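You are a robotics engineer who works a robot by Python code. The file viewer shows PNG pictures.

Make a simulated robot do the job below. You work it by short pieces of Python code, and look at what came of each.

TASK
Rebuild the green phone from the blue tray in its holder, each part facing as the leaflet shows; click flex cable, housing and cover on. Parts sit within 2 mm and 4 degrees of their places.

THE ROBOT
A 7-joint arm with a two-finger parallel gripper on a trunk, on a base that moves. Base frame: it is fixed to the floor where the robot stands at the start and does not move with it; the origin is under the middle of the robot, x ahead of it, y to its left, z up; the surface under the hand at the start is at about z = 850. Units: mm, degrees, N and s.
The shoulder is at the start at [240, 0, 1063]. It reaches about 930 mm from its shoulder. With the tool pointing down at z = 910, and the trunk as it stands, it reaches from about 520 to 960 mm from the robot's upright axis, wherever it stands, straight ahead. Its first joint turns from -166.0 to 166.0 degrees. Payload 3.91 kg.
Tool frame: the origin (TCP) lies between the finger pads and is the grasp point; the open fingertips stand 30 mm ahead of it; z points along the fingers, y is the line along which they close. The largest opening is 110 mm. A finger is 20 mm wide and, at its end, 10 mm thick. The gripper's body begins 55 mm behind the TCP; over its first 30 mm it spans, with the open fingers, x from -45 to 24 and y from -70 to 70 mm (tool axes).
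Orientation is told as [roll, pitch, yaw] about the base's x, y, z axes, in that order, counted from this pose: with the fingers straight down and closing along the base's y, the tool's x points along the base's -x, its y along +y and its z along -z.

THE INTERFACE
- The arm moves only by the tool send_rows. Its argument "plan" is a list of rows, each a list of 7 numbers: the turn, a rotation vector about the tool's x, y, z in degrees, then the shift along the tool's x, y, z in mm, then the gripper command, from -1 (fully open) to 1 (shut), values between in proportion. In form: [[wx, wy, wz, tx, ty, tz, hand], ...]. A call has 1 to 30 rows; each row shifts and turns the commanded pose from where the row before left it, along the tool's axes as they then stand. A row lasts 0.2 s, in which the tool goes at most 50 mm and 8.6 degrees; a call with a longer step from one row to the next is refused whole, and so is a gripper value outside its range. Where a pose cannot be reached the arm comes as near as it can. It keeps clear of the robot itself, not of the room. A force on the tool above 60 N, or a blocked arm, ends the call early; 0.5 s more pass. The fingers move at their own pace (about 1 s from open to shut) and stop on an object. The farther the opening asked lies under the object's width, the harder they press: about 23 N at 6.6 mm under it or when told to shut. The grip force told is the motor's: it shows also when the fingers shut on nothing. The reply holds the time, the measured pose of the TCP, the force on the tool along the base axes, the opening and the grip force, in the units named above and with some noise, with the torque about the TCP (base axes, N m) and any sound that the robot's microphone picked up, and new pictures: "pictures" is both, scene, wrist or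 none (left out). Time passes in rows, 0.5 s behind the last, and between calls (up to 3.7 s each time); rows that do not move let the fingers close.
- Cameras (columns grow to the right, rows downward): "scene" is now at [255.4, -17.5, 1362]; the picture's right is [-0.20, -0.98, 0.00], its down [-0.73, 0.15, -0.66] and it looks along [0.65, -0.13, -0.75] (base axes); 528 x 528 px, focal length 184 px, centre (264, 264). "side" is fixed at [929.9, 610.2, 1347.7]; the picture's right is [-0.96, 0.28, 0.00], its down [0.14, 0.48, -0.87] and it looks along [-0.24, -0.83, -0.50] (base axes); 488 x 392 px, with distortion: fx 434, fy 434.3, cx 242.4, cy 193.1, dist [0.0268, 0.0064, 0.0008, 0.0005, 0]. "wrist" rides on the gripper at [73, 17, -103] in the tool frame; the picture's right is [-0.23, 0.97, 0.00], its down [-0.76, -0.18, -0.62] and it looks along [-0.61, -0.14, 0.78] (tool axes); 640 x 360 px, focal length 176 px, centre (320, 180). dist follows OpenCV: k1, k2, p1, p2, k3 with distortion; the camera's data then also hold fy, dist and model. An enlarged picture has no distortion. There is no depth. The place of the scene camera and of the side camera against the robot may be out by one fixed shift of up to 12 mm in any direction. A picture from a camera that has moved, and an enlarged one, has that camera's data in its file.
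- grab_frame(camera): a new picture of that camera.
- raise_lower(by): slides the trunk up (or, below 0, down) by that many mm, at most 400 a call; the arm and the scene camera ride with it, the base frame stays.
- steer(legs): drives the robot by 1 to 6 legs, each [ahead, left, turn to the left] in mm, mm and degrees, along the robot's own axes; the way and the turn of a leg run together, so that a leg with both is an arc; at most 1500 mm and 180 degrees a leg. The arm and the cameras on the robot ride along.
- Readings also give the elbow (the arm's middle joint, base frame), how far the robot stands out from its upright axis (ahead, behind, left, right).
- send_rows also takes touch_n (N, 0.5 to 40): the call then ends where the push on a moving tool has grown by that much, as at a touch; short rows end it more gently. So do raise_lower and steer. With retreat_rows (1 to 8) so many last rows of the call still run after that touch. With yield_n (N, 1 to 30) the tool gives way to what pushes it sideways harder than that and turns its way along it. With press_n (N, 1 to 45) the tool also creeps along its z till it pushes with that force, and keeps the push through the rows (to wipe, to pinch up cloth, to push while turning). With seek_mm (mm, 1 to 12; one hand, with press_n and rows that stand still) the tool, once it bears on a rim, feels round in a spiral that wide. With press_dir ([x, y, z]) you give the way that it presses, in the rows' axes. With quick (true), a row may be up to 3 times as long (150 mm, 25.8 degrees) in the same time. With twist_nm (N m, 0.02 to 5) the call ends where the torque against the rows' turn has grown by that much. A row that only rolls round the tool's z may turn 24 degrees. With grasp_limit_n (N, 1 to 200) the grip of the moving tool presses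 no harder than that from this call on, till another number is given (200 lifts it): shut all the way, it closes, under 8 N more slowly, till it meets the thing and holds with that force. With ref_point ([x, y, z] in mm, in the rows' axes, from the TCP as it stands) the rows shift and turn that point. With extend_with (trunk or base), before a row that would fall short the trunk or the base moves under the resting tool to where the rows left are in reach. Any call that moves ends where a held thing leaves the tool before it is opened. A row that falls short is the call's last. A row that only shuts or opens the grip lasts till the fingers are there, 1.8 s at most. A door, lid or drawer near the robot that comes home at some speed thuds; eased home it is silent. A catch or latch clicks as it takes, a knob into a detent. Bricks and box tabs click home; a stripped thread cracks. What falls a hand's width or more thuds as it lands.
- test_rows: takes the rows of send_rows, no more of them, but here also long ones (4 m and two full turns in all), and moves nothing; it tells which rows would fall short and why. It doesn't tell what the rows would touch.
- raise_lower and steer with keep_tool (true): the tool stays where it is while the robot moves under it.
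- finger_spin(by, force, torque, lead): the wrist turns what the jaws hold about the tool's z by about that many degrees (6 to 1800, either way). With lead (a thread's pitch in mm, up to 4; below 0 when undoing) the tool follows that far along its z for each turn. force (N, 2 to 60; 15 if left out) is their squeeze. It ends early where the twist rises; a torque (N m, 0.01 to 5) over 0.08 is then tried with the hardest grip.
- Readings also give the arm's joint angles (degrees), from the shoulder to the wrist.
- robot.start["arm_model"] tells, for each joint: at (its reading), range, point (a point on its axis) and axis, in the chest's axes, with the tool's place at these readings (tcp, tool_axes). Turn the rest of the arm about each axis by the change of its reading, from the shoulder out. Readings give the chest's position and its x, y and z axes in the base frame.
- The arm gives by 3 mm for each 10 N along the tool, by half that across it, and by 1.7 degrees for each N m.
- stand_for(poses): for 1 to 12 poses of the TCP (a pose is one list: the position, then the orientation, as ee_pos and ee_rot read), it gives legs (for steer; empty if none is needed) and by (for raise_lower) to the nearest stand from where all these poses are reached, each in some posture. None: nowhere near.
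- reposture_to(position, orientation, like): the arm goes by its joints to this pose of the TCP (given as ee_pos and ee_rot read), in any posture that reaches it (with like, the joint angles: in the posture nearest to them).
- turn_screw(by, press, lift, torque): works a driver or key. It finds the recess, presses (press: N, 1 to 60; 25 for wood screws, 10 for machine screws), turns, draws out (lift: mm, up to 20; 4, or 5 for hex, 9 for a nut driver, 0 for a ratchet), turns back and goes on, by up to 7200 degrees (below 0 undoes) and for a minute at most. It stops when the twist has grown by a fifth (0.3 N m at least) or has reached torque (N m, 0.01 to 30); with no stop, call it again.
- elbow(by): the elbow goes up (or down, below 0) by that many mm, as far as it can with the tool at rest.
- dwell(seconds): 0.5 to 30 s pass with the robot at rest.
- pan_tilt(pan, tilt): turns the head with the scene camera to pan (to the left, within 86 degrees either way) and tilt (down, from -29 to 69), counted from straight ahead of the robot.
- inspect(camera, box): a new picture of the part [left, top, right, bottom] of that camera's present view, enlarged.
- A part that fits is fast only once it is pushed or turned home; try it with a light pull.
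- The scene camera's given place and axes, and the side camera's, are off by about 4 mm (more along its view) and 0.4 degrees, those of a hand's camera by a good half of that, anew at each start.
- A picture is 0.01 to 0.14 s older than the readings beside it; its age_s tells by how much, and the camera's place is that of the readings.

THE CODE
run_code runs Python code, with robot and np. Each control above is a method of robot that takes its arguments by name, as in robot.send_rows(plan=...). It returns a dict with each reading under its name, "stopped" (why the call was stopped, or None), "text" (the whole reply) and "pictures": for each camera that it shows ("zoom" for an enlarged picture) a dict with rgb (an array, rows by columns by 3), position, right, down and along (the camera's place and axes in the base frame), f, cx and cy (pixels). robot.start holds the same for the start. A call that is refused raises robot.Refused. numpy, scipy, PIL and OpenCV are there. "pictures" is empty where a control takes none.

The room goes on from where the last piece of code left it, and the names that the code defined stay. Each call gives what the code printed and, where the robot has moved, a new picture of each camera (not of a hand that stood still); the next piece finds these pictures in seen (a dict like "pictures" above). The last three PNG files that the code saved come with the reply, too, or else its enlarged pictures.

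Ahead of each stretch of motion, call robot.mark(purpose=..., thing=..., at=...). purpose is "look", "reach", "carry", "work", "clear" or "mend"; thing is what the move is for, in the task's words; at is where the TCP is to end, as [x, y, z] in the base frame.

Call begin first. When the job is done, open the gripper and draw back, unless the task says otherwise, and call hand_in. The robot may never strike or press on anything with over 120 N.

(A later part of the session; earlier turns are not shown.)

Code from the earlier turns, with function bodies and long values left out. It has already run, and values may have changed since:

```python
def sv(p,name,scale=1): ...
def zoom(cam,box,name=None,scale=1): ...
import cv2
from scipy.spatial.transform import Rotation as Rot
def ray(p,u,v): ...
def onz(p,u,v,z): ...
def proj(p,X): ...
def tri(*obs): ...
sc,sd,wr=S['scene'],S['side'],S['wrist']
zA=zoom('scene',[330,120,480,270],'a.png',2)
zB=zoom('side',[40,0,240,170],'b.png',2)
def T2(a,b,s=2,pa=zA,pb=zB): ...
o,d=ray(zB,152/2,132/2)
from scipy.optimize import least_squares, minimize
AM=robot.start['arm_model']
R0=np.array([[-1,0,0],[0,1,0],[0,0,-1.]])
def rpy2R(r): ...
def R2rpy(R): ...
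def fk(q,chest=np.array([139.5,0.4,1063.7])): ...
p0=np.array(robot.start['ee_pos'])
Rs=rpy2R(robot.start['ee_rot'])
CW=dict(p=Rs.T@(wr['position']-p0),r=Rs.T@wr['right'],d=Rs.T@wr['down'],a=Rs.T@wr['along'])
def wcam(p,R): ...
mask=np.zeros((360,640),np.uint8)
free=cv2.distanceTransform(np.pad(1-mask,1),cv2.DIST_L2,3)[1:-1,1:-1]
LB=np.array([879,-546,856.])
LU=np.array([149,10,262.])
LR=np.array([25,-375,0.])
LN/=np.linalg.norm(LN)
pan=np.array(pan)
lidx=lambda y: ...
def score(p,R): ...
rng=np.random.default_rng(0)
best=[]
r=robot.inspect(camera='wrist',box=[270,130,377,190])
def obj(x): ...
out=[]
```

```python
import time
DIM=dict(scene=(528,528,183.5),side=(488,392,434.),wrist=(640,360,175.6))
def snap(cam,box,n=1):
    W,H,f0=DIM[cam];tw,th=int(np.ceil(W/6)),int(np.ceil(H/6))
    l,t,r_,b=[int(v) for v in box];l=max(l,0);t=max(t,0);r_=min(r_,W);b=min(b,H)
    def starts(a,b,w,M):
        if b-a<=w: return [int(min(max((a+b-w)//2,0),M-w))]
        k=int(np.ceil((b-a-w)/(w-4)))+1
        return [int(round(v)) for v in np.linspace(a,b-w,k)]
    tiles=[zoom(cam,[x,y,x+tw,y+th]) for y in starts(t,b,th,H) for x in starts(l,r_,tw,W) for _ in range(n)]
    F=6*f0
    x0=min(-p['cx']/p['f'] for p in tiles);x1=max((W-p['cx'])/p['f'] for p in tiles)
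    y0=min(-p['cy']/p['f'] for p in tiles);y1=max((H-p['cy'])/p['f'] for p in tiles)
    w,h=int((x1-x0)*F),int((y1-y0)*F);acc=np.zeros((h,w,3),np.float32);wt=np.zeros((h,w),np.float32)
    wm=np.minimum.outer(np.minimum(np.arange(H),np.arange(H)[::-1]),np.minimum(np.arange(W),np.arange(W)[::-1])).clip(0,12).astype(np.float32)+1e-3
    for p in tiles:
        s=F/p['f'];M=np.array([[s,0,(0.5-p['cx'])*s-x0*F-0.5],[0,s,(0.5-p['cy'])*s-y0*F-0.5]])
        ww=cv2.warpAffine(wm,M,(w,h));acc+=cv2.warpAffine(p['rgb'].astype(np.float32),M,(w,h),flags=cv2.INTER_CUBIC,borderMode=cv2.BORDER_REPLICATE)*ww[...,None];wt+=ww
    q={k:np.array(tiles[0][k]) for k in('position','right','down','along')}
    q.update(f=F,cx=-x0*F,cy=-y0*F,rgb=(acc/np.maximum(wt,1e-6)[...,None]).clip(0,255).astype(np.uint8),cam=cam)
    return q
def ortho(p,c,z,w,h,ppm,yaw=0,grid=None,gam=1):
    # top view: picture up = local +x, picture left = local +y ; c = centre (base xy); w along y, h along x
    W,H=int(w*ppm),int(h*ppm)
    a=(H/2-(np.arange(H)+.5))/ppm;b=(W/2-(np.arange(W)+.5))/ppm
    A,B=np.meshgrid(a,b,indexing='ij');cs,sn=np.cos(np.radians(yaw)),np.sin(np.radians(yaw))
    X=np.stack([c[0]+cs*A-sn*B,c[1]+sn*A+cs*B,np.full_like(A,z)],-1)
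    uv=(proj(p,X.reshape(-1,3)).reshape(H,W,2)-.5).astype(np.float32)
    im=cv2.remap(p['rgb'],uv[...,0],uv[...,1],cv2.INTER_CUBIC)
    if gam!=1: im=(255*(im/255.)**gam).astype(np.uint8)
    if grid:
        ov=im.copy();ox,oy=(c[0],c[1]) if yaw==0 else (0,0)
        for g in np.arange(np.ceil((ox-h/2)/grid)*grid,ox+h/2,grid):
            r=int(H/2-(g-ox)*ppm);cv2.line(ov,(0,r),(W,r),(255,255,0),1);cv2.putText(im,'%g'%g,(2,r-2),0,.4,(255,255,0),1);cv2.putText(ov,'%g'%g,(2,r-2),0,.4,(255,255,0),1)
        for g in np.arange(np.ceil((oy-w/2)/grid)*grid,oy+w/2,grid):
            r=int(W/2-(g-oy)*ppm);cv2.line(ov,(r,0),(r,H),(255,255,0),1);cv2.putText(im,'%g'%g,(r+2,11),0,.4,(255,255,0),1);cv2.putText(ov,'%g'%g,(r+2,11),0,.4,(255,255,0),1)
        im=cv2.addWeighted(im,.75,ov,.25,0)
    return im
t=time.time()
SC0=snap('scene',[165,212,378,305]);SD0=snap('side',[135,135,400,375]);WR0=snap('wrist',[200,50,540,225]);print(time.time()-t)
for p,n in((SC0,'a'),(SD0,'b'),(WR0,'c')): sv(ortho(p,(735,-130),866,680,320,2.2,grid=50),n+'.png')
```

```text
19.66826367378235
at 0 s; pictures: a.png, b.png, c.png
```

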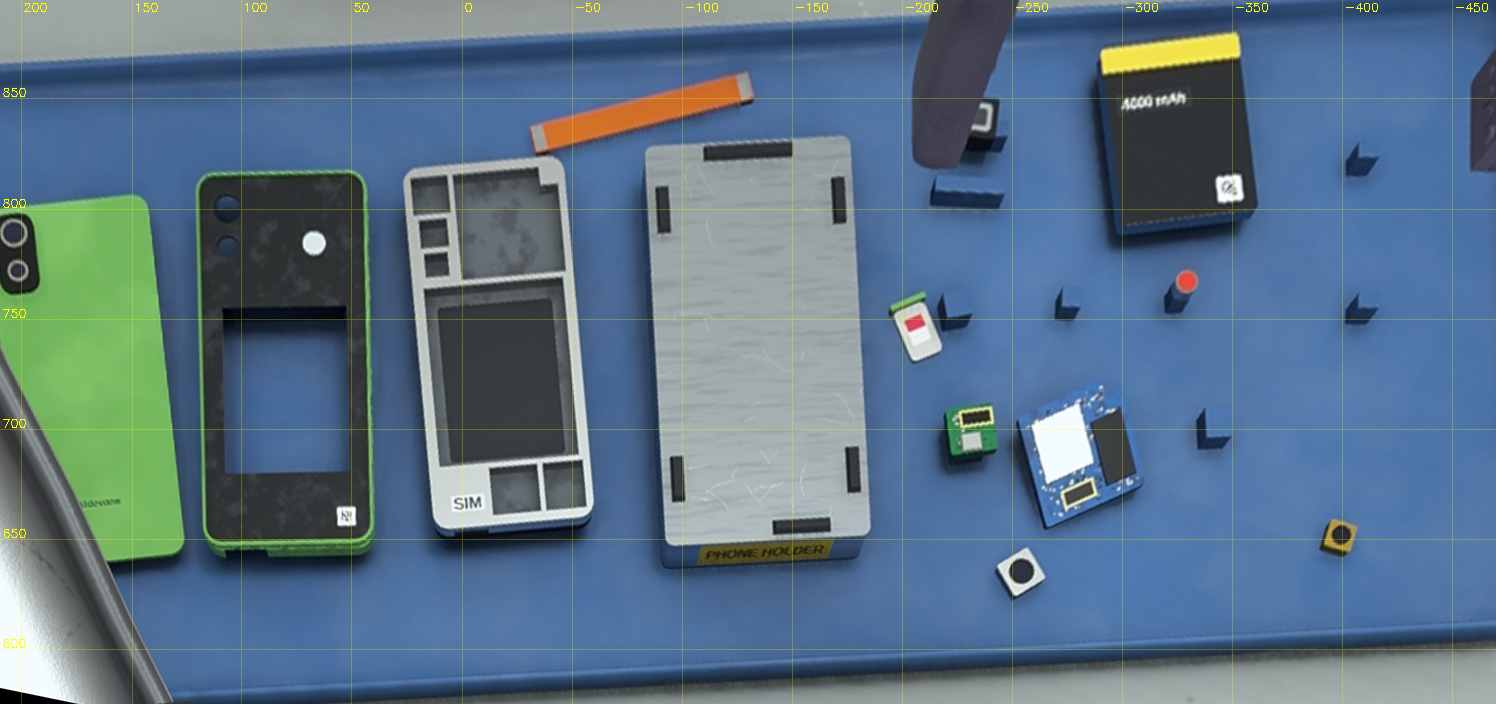

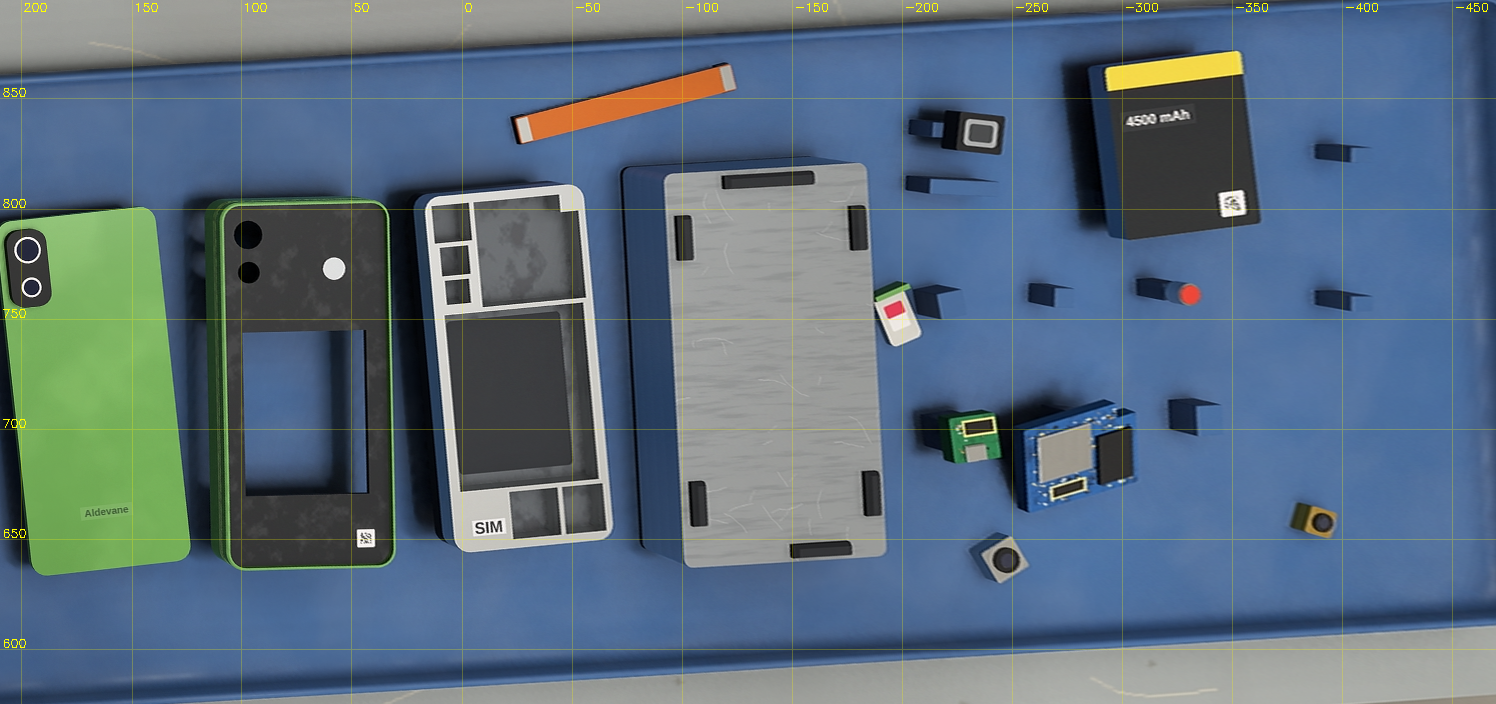

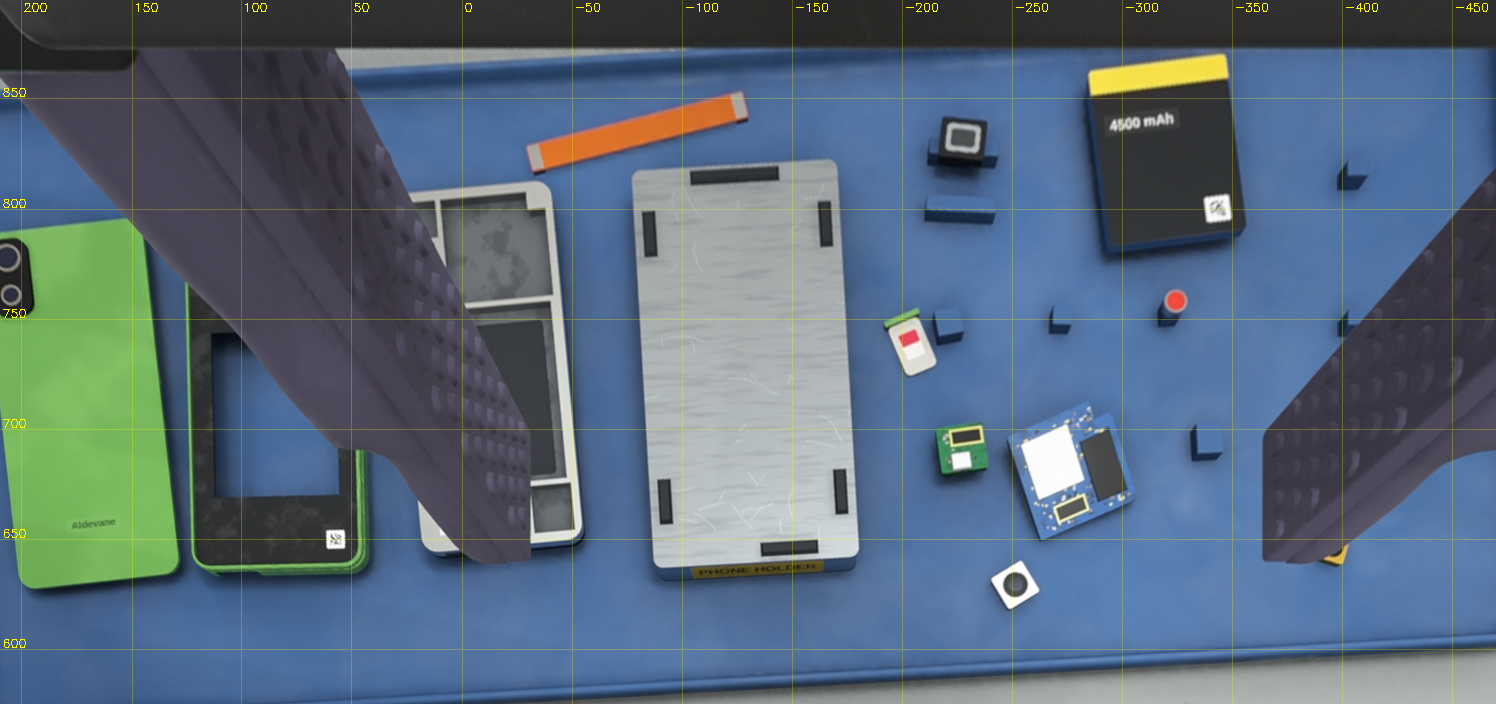

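```python
from scipy.spatial.transform import Slerp
ST=dict(p=p0.copy(),R=Rs.copy(),g=110.,last=robot.start)
LOG=[]
def gcmd(w): return float(np.clip(1-2*w/110.,-1,1))
def rows_from(poses,p=None,R=None):
    p=ST['p'] if p is None else p;R=ST['R'] if R is None else R;rows=[]
    for q,Q,g in poses:
        w=Rot.from_matrix(R.T@Q).as_rotvec(degrees=True);t=R.T@(q-p)
        rows.append([float(v) for v in np.r_[w,t,gcmd(g)]]);p,R=q,Q
    return rows
def path(wps,v=42,w=7.6,blend=25,acc=16,vend=None):
    # wps: (pos,R or None,opening or None); rounded corners, eased ends
    P=[ST['p']];Rr=[ST['R']];G=[ST['g']]
    for q,Q,g in wps: P.append(np.array(q,float));Rr.append(Rr[-1] if Q is None else Q);G.append(G[-1] if g is None else g)
    L=[max(np.linalg.norm(P[i+1]-P[i]),np.degrees(Rot.from_matrix(Rr[i].T@Rr[i+1]).magnitude())*v/w,1e-3) for i in range(len(P)-1)]
    s=np.r_[0,np.cumsum(L)];sl=Slerp(s,Rot.from_matrix(np.array(Rr)));P=np.array(P)
    lin=lambda u: np.array([np.interp(u,s,P[:,k]) for k in range(3)])
    def pos(u):
        for i in range(1,len(s)-1):
            b=min(blend,L[i-1]*.5,L[i]*.5)
            if abs(u-s[i])<b:
                t=(u-s[i]+b)/(2*b);return (1-t)**2*lin(s[i]-b)+2*t*(1-t)*P[i]+t*t*lin(s[i]+b)
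        return lin(u)
    n=1
    while True:
        k=np.arange(n);st=np.minimum(np.minimum((k+.7)*acc,(n-k-.6)*acc*.8),v)
        if st.sum()>=s[-1]: break
        n+=1
    us=np.minimum(np.cumsum(st)/st.sum()*s[-1],s[-1])
    return [(pos(u),sl(u).as_matrix(),np.interp(u,s,G)) for u in us]
def show(r):
    print('t',r['time'],'pos',r['ee_pos'],'rot',r['ee_rot'],'F',r['ft_force'],'M',r['wrist_torque'],'open',r['opening'],'gf',r['gripper_force'],'q',r['joint angles'],'STOP:' if r['stopped'] else '',r['stopped'] or '')
    for l in r['text'].split('\n'):
        if l.split(':')[0] not in ('time','ee_pos','ee_rot','ft_force','wrist_torque','opening','gripper_force','joint angles','elbow','trunk travel left (down, up)','robot x, y, heading','stands out','chest position','chest axes','head pan, tilt'): print('   ',l)
def run(poses,**kw):
    for i in range(0,len(poses),30):
        ch=poses[i:i+30];r=robot.send_rows(plan=rows_from(ch),**kw);ST['last']=r;show(r)
        if r['stopped']:
            ST.update(p=np.array(r['ee_pos']),R=rpy2R(r['ee_rot']),g=ch[-1][2]);LOG.append((None,r));return r
        ST.update(p=np.array(ch[-1][0],float),R=ch[-1][1],g=ch[-1][2]);LOG.append((ch[-1],r))
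    print('   cmd',ST['p'],R2rpy(ST['R']),'err',np.array(r['ee_pos'])-ST['p'],Rot.from_matrix(rpy2R(r['ee_rot'])@ST['R'].T).as_rotvec(degrees=True))
    return r
def test(poses):
    print(len(poses),'rows:',robot.test_rows(plan=rows_from(poses if len(poses)<=30 else poses[::-2][::-1]))['text'])
pl,Rl=np.array([886,-412,1148.]),rpy2R([-30,-15,19])
print(score(pl,Rl).round(1))
P_=path([(pl,Rl,110)]);test(P_)
```

```text
[1.3 1.  1.  1.3 0.9 0.8 0.8 0.9 2.4 1.8 2.  2.2 1.7 1.3 1.4 1.6 1.2 1.  1.  1.2 0.9 0.7 0.7 0.9 2.  1.5 1.7 1.7 1.5 1.1 1.2 1.3 1.1 0.9 0.9 1. ]
14 rows: every row is in reach
at 0 s; pictures: scene, wrist, side
```

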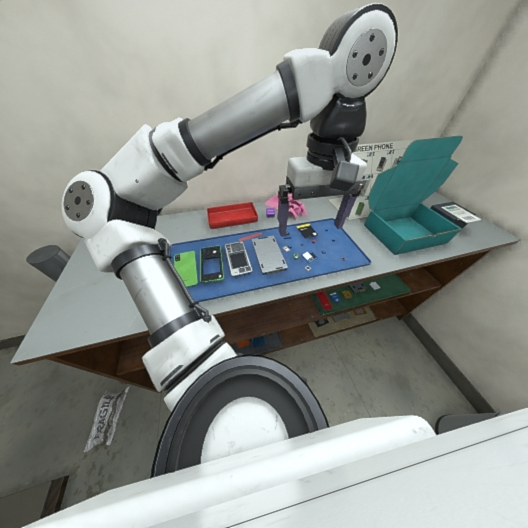

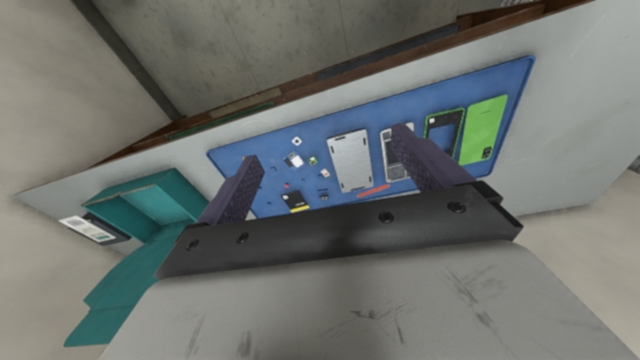

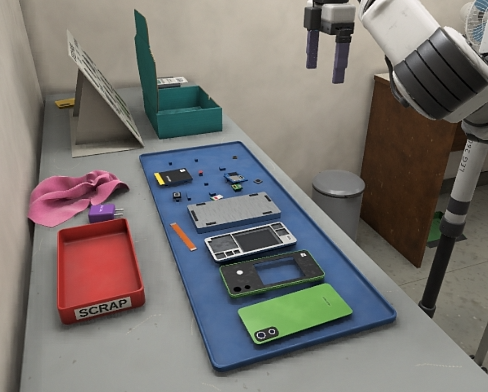

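```python
robot.mark(purpose='look',thing='leaflet',at=pl.tolist())
r=run(P_)
WL=snap('wrist',[0,0,330,300])
def plane_view(p,O,U,V,ppm):
    W,H=int(np.linalg.norm(U)*ppm),int(np.linalg.norm(V)*ppm)
    a,b=np.meshgrid((np.arange(W)+.5)/W,(np.arange(H)+.5)/H)
    X=O+a[...,None]*U+b[...,None]*V
    uv=(proj(p,X.reshape(-1,3)).reshape(H,W,2)-.5).astype(np.float32)
    return cv2.remap(p['rgb'],uv[...,0],uv[...,1],cv2.INTER_CUBIC)
sv(plane_view(WL,LB+LU*1.05-LR*.05,LR*1.2,-LU*1.1,3.4),'a.png')
```

```text
t 3.2 pos [887.2, -410.9, 1146.9] rot [-29.8, -14.8, 18.9] F [-0.4, 0.2, 0.2] M [0.01, 0.02, 0.0] open 110.2 gf 0.1 q [11.6, 108.2, 77.1, 35.2, 90.6, 79.2, 116.1]  
    joints allow a turn about the tool's z of: [50.0, -290.0]
   cmd [ 886. -412. 1148.] [-30. -15.  19.] err [ 1.2  1.1 -1.1] [ 0.12  0.25 -0.05]
at 3 s; pictures: scene, wrist, side, a.png
```

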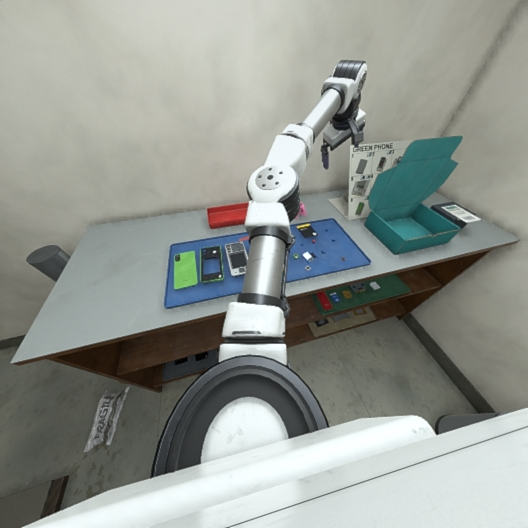

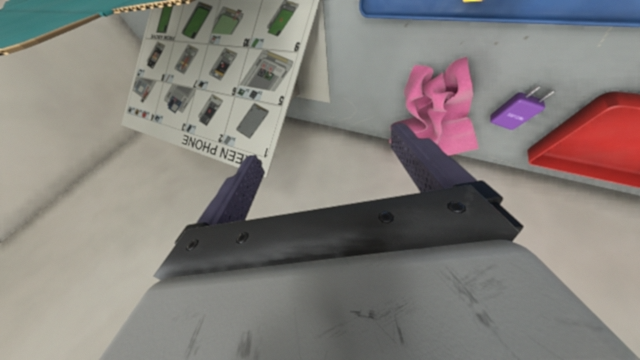

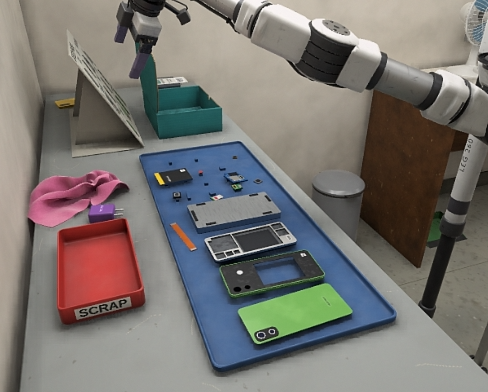

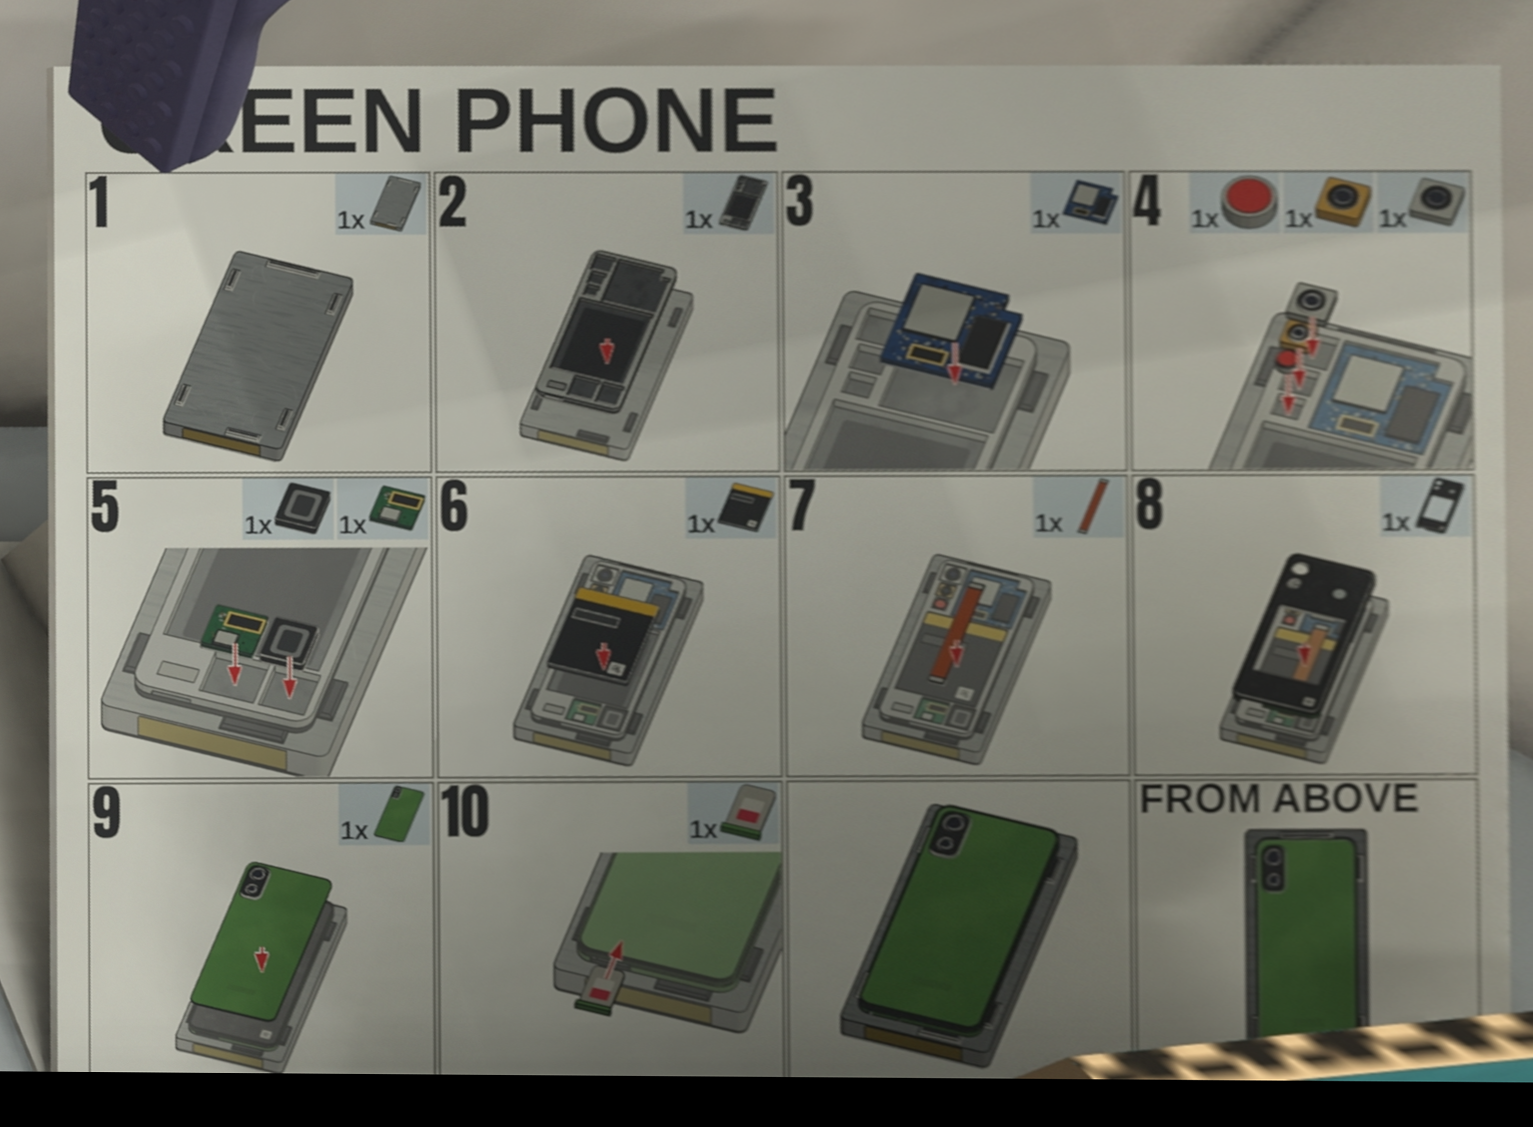

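```python
WL=snap('wrist',[110,0,325,180],n=3)
big=plane_view(WL,LB+LU*1.05-LR*.05,LR*1.2,-LU*1.1,6.8)
big=(255*(big/255.)**.7).astype(np.uint8)
pn=lambda r,c: big[int(2*(172+304*r)):int(2*(172+304*r))+596,int(2*(86+348*c)):int(2*(86+348*c))+690]
sv(np.vstack([np.hstack([pn(0,3),pn(1,0)]),np.hstack([pn(1,2),pn(2,1)])]),'a.png')
SC1=snap('scene',[165,212,378,305],n=2);SD1=snap('side',[135,135,400,375],n=2)
def crop(p,X,w,h,s=2,gam=1):
    u,v=proj(p,X)[0];l,t=int(u-w/2),int(v-h/2)
    M=np.array([[s,0,(0.5-l)*s-.5],[0,s,(0.5-t)*s-.5]],float)
    im=cv2.warpAffine(p['rgb'],M,(int(w*s),int(h*s)),flags=cv2.INTER_CUBIC)
    if gam!=1: im=(255*(im/255.)**gam).astype(np.uint8)
    q=dict(p);q.update(rgb=im,f=p['f']*s,cx=(p['cx']-l)*s,cy=(p['cy']-t)*s);return q
sv(crop(SD1,(845,-75,866),300,260,4,.8),'b.png')
sv(crop(SD1,(790,-220,866),380,200,4,.8),'c.png')
```

```text
at 3 s; pictures: a.png, b.png, c.png
```

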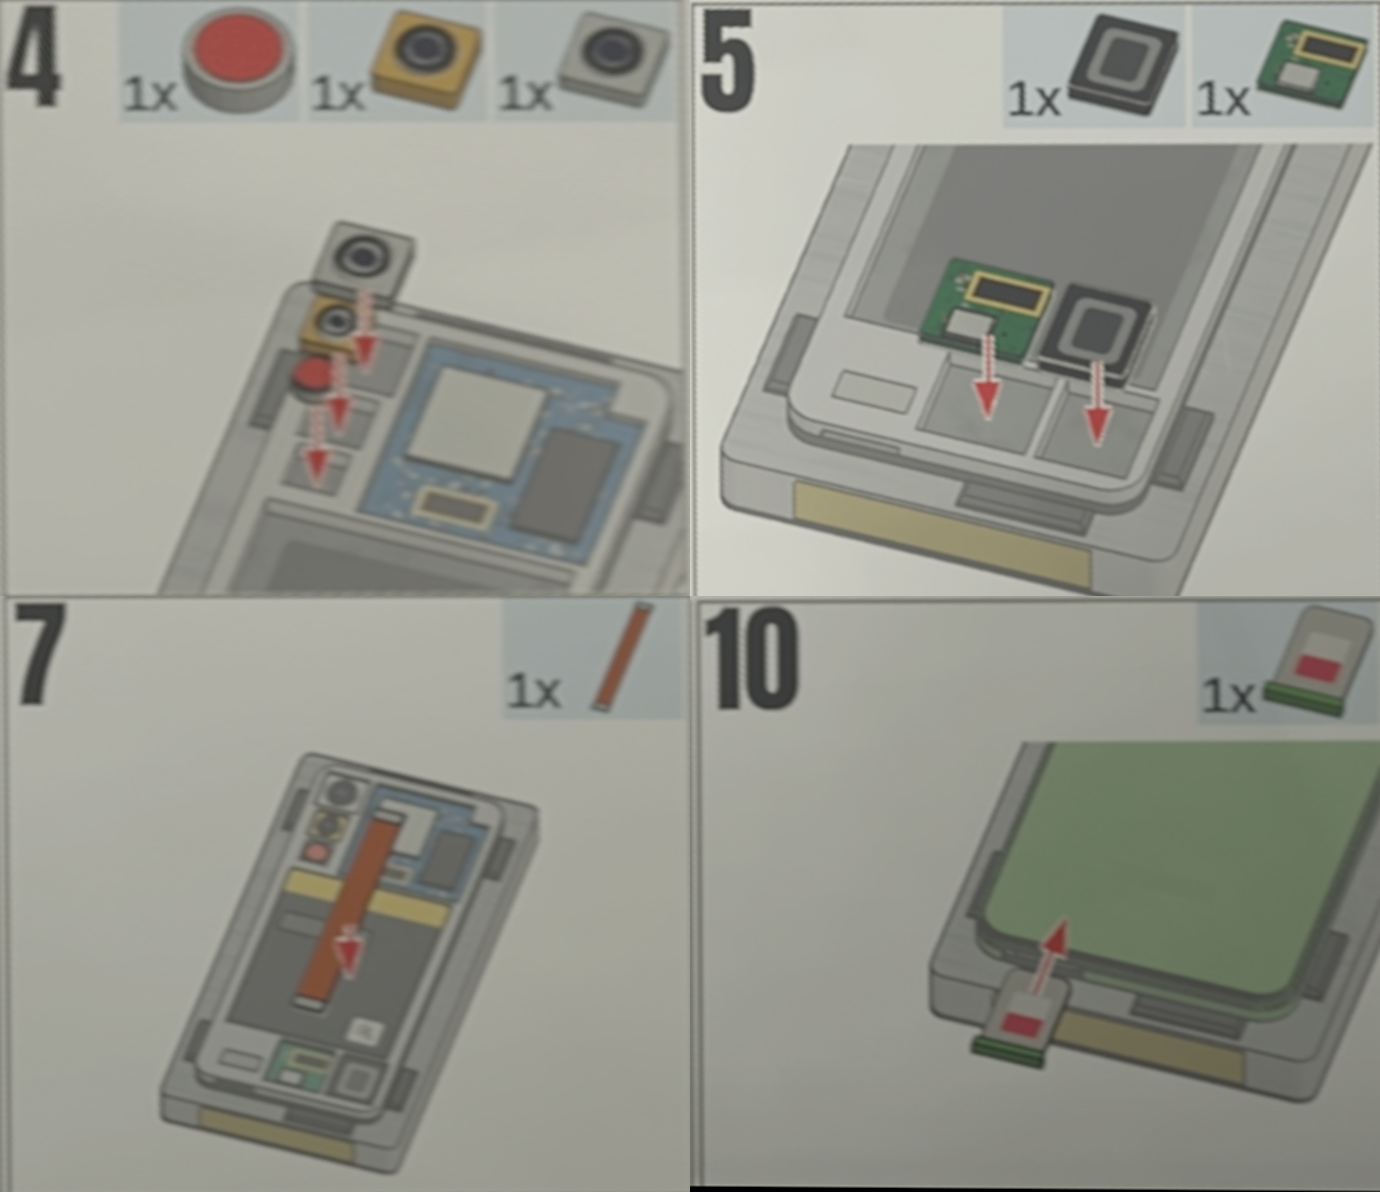

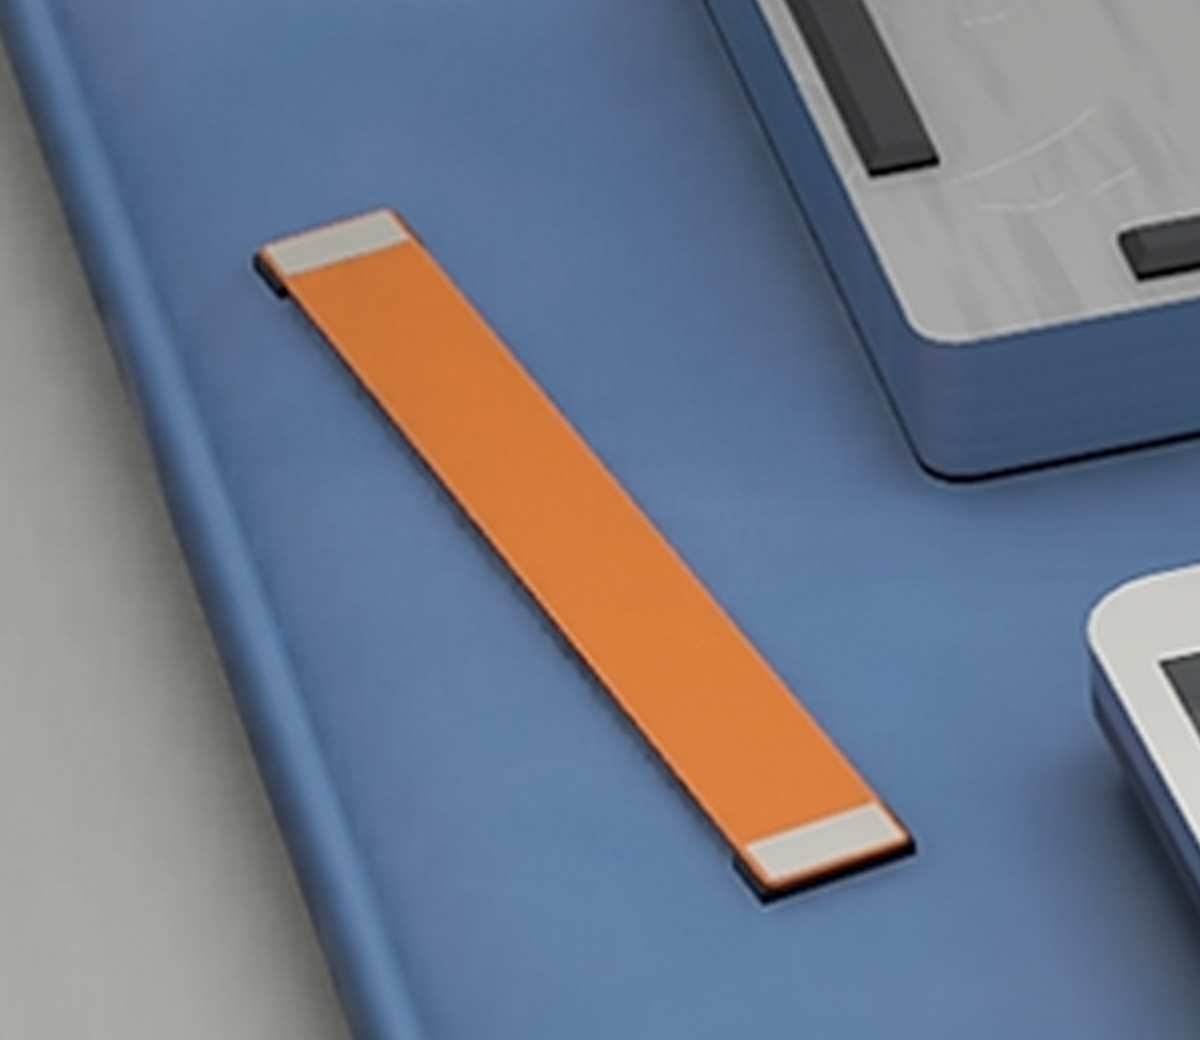

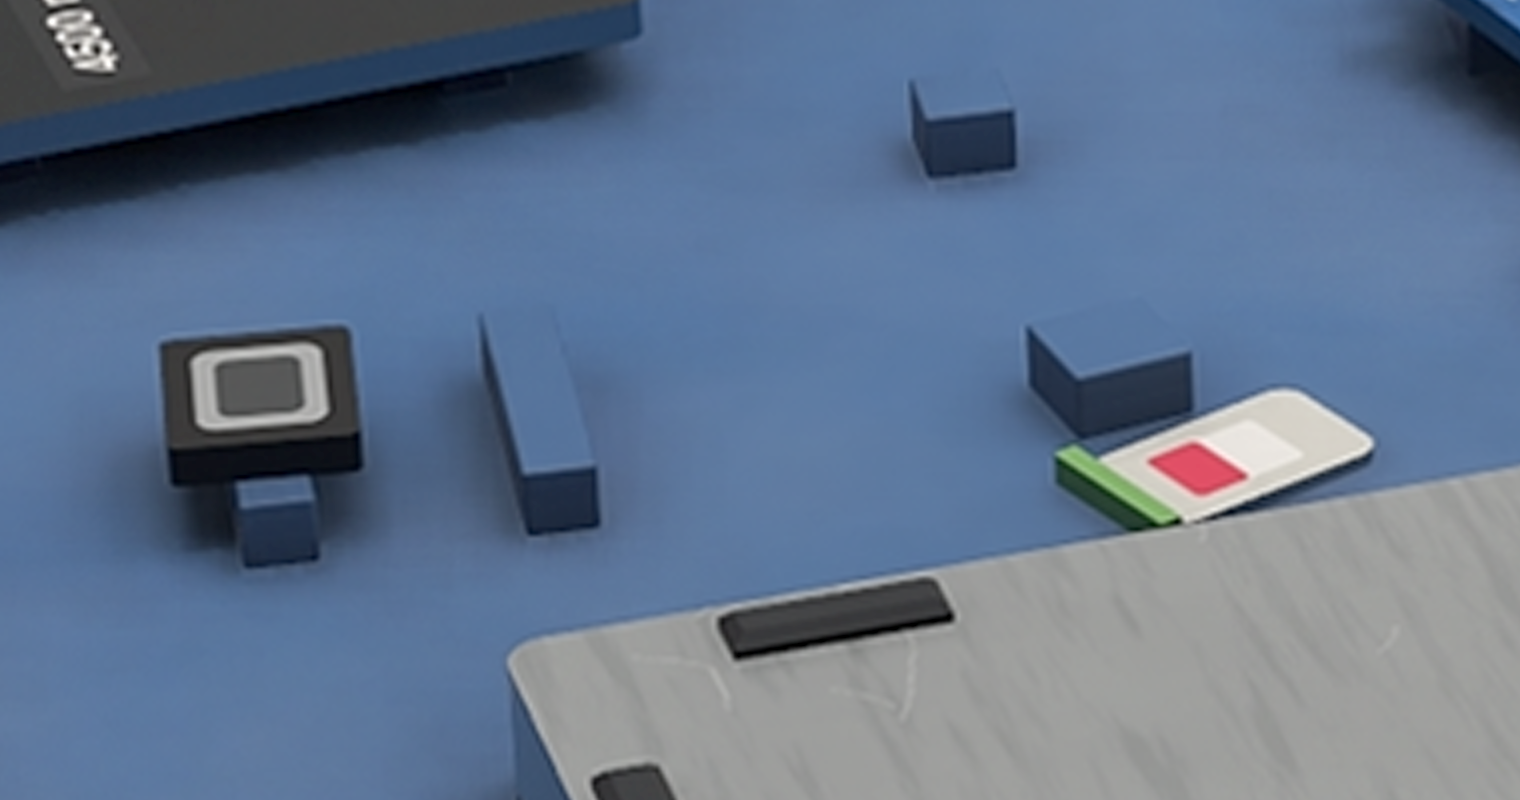

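```python
from scipy.ndimage import map_coordinates,gaussian_filter1d
def camR(p): return np.array([p['right'],p['down'],p['along']]).T
r=ST['last'];Rn=rpy2R(r['ee_rot']);print(Rn.T@(WL['position']-np.array(r['ee_pos'])));print(np.round(Rn.T@camR(WL),4).tolist());print(np.round(Rs.T@camR(wr),4).tolist())
Ra=np.array(AM['tool_axes']).T;print(np.round(Ra.T@camR(wr),4).tolist())
def Rz(a): return Rot.from_euler('z',a,degrees=True).as_matrix()
def edge(p,A,B,n,rng_=1.5,N=12,pol=0,ch=None,avg=0.6):
    # edge points (pixels) near 3D segment A-B, searched along n; pol=+1: brighter towards +n
    A,B,n=map(lambda v:np.array(v,float),(A,B,n));out=[]
    e=(B-A)/np.linalg.norm(B-A);M=(A+B)/2
    du=proj(p,M+e)[0]-proj(p,M)[0];dn=proj(p,M+n)[0]-proj(p,M)[0];k=abs(du[0]*dn[1]-du[1]*dn[0])/np.linalg.norm(du)
    s=np.arange(-rng_-3/k,rng_+3/k,.25/k);img=p['rgb']
    for t in np.linspace(0,1,N):
        C=A+(B-A)*t;X=C+s[:,None,None]*n+np.linspace(-avg,avg,5)[None,:,None]*e
        uv=(proj(p,X.reshape(-1,3))-.5).reshape(len(s),5,2).astype(np.float32)
        if uv.min()<1 or uv[...,0].max()>img.shape[1]-2 or uv[...,1].max()>img.shape[0]-2: continue
        v=cv2.remap(img,uv[...,0],uv[...,1],cv2.INTER_CUBIC).astype(float).mean(1)
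        g=gaussian_filter1d(v,3.2,axis=0,order=1)*4
        g=np.linalg.norm(g,axis=1) if pol==0 else pol*g@np.array(ch if ch is not None else (.33,.34,.33))
        g[np.abs(s)>rng_]=-1e9;i=int(np.argmax(g))
        if g[i-1]<-1e8 or g[i+1]<-1e8 or g[i]<2.5: continue
        d=.5*(g[i-1]-g[i+1])/(g[i-1]-2*g[i]+g[i+1]);so=s[i]+d*(s[1]-s[0])
        out.append(np.r_[proj(p,C+so*n)[0],so,g[i],t])
    return np.array(out).reshape(-1,5)
def rays(p,uv):
    d=np.c_[(uv[:,0]-p['cx'])/p['f'],(uv[:,1]-p['cy'])/p['f'],np.ones(len(uv))]@camR(p).T
    return d
def back(p,uv,O,n):
    d=rays(p,uv);o=np.array(p['position']);return o+d*(((np.array(O)-o)@n)/(d@n))[:,None]
def fitrect(p,c,yaw,L,W,rng_=2,pol=0,ch=None,m=None,N=14,sides='FBLR',tilt=None,it=2,fix=False):
    # rectangle (L along local x, W along local y) in plane through c ; pol=+1: brighter outside
    c=np.array(c,float);T=np.eye(3) if tilt is None else tilt;L0,W0=L,W
    for k in range(it):
        R=T@Rz(yaw);ex,ey,ez=R.T;mm=m if m is not None else .18*min(L,W);obs={}
        for sname,nv,ev,h,l in(('F',ex,ey,L,W),('B',-ex,ey,L,W),('L',ey,ex,W,L),('R',-ey,ex,W,L)):
            if sname not in sides: continue
            pp=pol[sname] if isinstance(pol,dict) else pol
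            E=edge(p,c+nv*h/2-ev*(l/2-mm),c+nv*h/2+ev*(l/2-mm),nv,rng_ if k==0 else min(rng_,.8),N,pp,ch)
            if len(E): obs[sname]=E[:,:2]
        loc={s_:(back(p,uv,c,ez)-c)@R for s_,uv in obs.items()}
        def res(x):
            o=[]
            for s_,Q in loc.items():
                q=(Q-[x[0],x[1],0])@Rz(x[2])
                o.append({'F':q[:,0]-x[3]/2,'B':-q[:,0]-x[3]/2,'L':q[:,1]-x[4]/2,'R':-q[:,1]-x[4]/2}[s_])
            wf=30 if fix else .01
            return np.r_[np.concatenate(o),wf*(x[3]-L0),wf*(x[4]-W0),1e-3*x[0],1e-3*x[1]]
        f=least_squares(res,[0,0,0,L,W],loss='soft_l1',f_scale=.1);f=least_squares(res,f.x,loss='cauchy',f_scale=.1);x=f.x
        c=c+R@[x[0],x[1],0];yaw+=x[2];L,W=x[3:]
    rr=f.fun[:-4];good=np.abs(rr)<.3;i=0
    for s_ in obs: n_=len(obs[s_]);obs[s_]=obs[s_][good[i:i+n_]];i+=n_
    return dict(c=c,yaw=yaw,L=L,W=W,rms=float(np.sqrt(np.mean(rr[good]**2))),n={s_:len(v) for s_,v in obs.items()},obs=obs,p=p)
def pr(n,f): print('%-10s'%n,f['c'],'yaw %.2f L %.2f W %.2f rms %.2f'%(f['yaw'],f['L'],f['W'],f['rms']),f['n']);return f
RED=(1,0,0)
OBS=[]
for p,c in((SC0,(740,-134.5)),(SD0,(729,-142)),(WR0,(729.5,-128.5))):
    OBS.append(('holder',pr('holder',fitrect(p,(*c,866),3,181,93,3,-1,RED))))
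for p,c in((SC0,(739.5,-16.5)),(SD0,(728,-25.5)),(WR0,(727.5,-11.5))):
    OBS.append(('frame',pr('frame',fitrect(p,(*c,866),5.2,163,72,2,-1,RED,sides='FBLR' if p is not WR0 else 'FBR'))))
for p,c in((SC0,(834.5,-325)),(SD0,(829,-327)),(WR0,(826,-320))):
    OBS.append(('batt',pr('batt',fitrect(p,(*c,866),6.5,79,63,2,1,(-.3,-.3,1)))))
for p,c in((SC1,(722.5,170)),(SD0,(717,167))):
    OBS.append(('cover',pr('cover',fitrect(p,(*c,866),6,162,72,3,-1,(0,1,-.5)))))
OBS.append(('cover',pr('cover',fitrect(WR0,(711,172,866),6,162,72,3,-1,(0,1,-.5)))))
for p,c in((SC0,(843,-81.5)),(SD0,(847.5,-74)),(WR0,(835,-79))):
    OBS.append(('flex',pr('flex',fitrect(p,(*c,866),-75.5,100,12.3,2,-1,RED))))
for p,c in((SC0,(635.3,-253.6)),(SD0,(641,-246.5)),(WR0,(629,-251))):
    OBS.append(('cam1',pr('cam1',fitrect(p,(*c,866),30,16,16,2,-1,RED))))
```

```text
[  73.65   15.95 -102.96]
[[-0.226, -0.7624, -0.6063], [0.9741, -0.1764, -0.1411], [0.0006, -0.6226, 0.7825]]
[[-0.2281, -0.7619, -0.6063], [0.9737, -0.1777, -0.1428], [0.001, -0.6229, 0.7823]]
[[-0.2274, -0.7611, -0.6076], [0.9739, -0.1774, -0.1421], [0.0004, -0.6239, 0.7814]]
holder     [ 740.43 -134.37  866.  ] yaw 3.07 L 182.53 W 93.62 rms 0.06 {'F': 9, 'B': 14, 'L': 14, 'R': 14}
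holder     [ 728.97 -142.33  866.  ] yaw 3.05 L 179.37 W 92.27 rms 0.10 {'F': 14, 'B': 14, 'L': 14, 'R': 13}
holder     [ 729.85 -128.79  866.  ] yaw 3.27 L 181.14 W 93.59 rms 0.04 {'F': 14, 'B': 14, 'L': 14, 'R': 14}
frame      [739.24 -16.6  866.  ] yaw 5.11 L 164.90 W 73.50 rms 0.04 {'F': 14, 'B': 14, 'L': 14, 'R': 14}
frame      [727.58 -25.86 866.  ] yaw 5.11 L 162.39 W 72.51 rms 0.05 {'F': 14, 'B': 14, 'L': 14, 'R': 14}
frame      [728.52 -11.81 866.  ] yaw 5.31 L 163.88 W 72.00 rms 0.02 {'F': 14, 'B': 5, 'R': 14}
batt       [ 836.13 -326.18  866.  ] yaw 6.94 L 79.92 W 62.36 rms 0.09 {'F': 11, 'B': 14, 'L': 13, 'R': 14}
batt       [ 829.08 -327.6   866.  ] yaw 7.08 L 79.61 W 61.87 rms 0.05 {'F': 14, 'B': 14, 'L': 13, 'R': 14}
batt       [ 826.86 -320.78  866.  ] yaw 7.19 L 79.83 W 62.34 rms 0.03 {'F': 14, 'B': 14, 'L': 14, 'R': 14}
cover      [721.39 171.17 866.  ] yaw 6.25 L 164.61 W 73.66 rms 0.07 {'F': 14, 'B': 14, 'L': 14, 'R': 14}
cover      [717.16 167.54 866.  ] yaw 6.16 L 161.96 W 72.77 rms 0.03 {'F': 14, 'B': 14, 'L': 14, 'R': 14}
cover      [711.65 173.44 866.  ] yaw 6.33 L 162.92 W 73.28 rms 0.03 {'F': 14, 'B': 14, 'L': 14, 'R': 14}
flex       [844.05 -81.8  866.  ] yaw -76.02 L 102.44 W 12.64 rms 0.07 {'F': 14, 'B': 14, 'L': 14, 'R': 14}
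flex       [847.77 -74.32 866.  ] yaw -75.74 L 101.06 W 11.96 rms 0.04 {'F': 14, 'B': 14, 'L': 14, 'R': 14}
flex       [835.34 -79.64 866.  ] yaw -75.78 L 101.72 W 12.47 rms 0.03 {'F': 14, 'B': 14, 'L': 14, 'R': 14}
cam1       [ 635.02 -254.14  866.  ] yaw 31.05 L 16.55 W 16.65 rms 0.03 {'F': 14, 'B': 14, 'L': 14, 'R': 14}
cam1       [ 640.55 -246.72  866.  ] yaw 31.02 L 16.11 W 16.12 rms 0.04 {'F': 14, 'B': 14, 'L': 14, 'R': 14}
cam1       [ 629.1  -251.47  866.  ] yaw 31.25 L 16.56 W 16.60 rms 0.01 {'F': 14, 'B': 14, 'L': 14, 'R': 14}
at 3 s; pictures: none, as the robot has not moved
```

```python
Rd=lambda yaw: rpy2R([0,0,yaw])
MNT=dict(p=np.array([73,17,-103.]),R=Rot.from_matrix((Rn.T@camR(WL)+Rs.T@camR(wr)+2*Ra.T@camR(wr))/4).as_matrix())
def toolpose(p):
    R=Rot.from_matrix(camR(p)).as_matrix()@MNT['R'].T;return np.array(p['position'])-R@MNT['p'],R
def now(v=True):
    p=robot.grab_frame(camera='wrist')['pictures']['wrist'];t,R=toolpose(p)
    if v: print('   cam-pose',t,R2rpy(R),'minus cmd',t-ST['p'],Rot.from_matrix(R@ST['R'].T).as_rotvec(degrees=True))
    return t,R
print(toolpose(wr)[0],R2rpy(toolpose(wr)[1]))
t,R=now();ST.update(p=t,R=R)
robot.mark(purpose='reach',thing='phone frame',at=[727,-12,893])
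r=run(path([((735,-35,1010),Rd(5.3),92),((727,-12.2,940),Rd(5.3),92)],blend=50))
now()
WR1=snap('wrist',[60,0,620,230])
sv(ortho(WR1,(735,-80),868.5,560,260,2.7,grid=50),'a.png')
```

```text
[ 528.6  -170.39 1152.28] [-0.02 -0.06 -0.05]
   cam-pose [ 886.73 -411.98 1147.07] [-29.8  -14.72  18.94] minus cmd [ 0.73  0.02 -0.93] [ 0.09  0.33 -0.01]
t 6.7 pos [728.1, -12.2, 938.3] rot [-0.1, -0.4, 5.4] F [-0.6, -0.6, -0.5] M [-0.02, -0.02, 0.03] open 92.9 gf 0.1 q [-51.7, 96.6, 83.2, 105.1, 82.1, 94.6, 120.5]  
    joints allow a turn about the tool's z of: [50.0, -300.0]
   cmd [727.  -12.2 940. ] [0.  0.  5.3] err [ 1.1  0.  -1.7] [-0.06 -0.41  0.1 ]
   cam-pose [728.12 -12.69 939.01] [ 0.   -0.25  5.41] minus cmd [ 1.12 -0.49 -0.99] [ 0.03 -0.24  0.11]
at 7 s; pictures: scene, wrist, side, a.png
```

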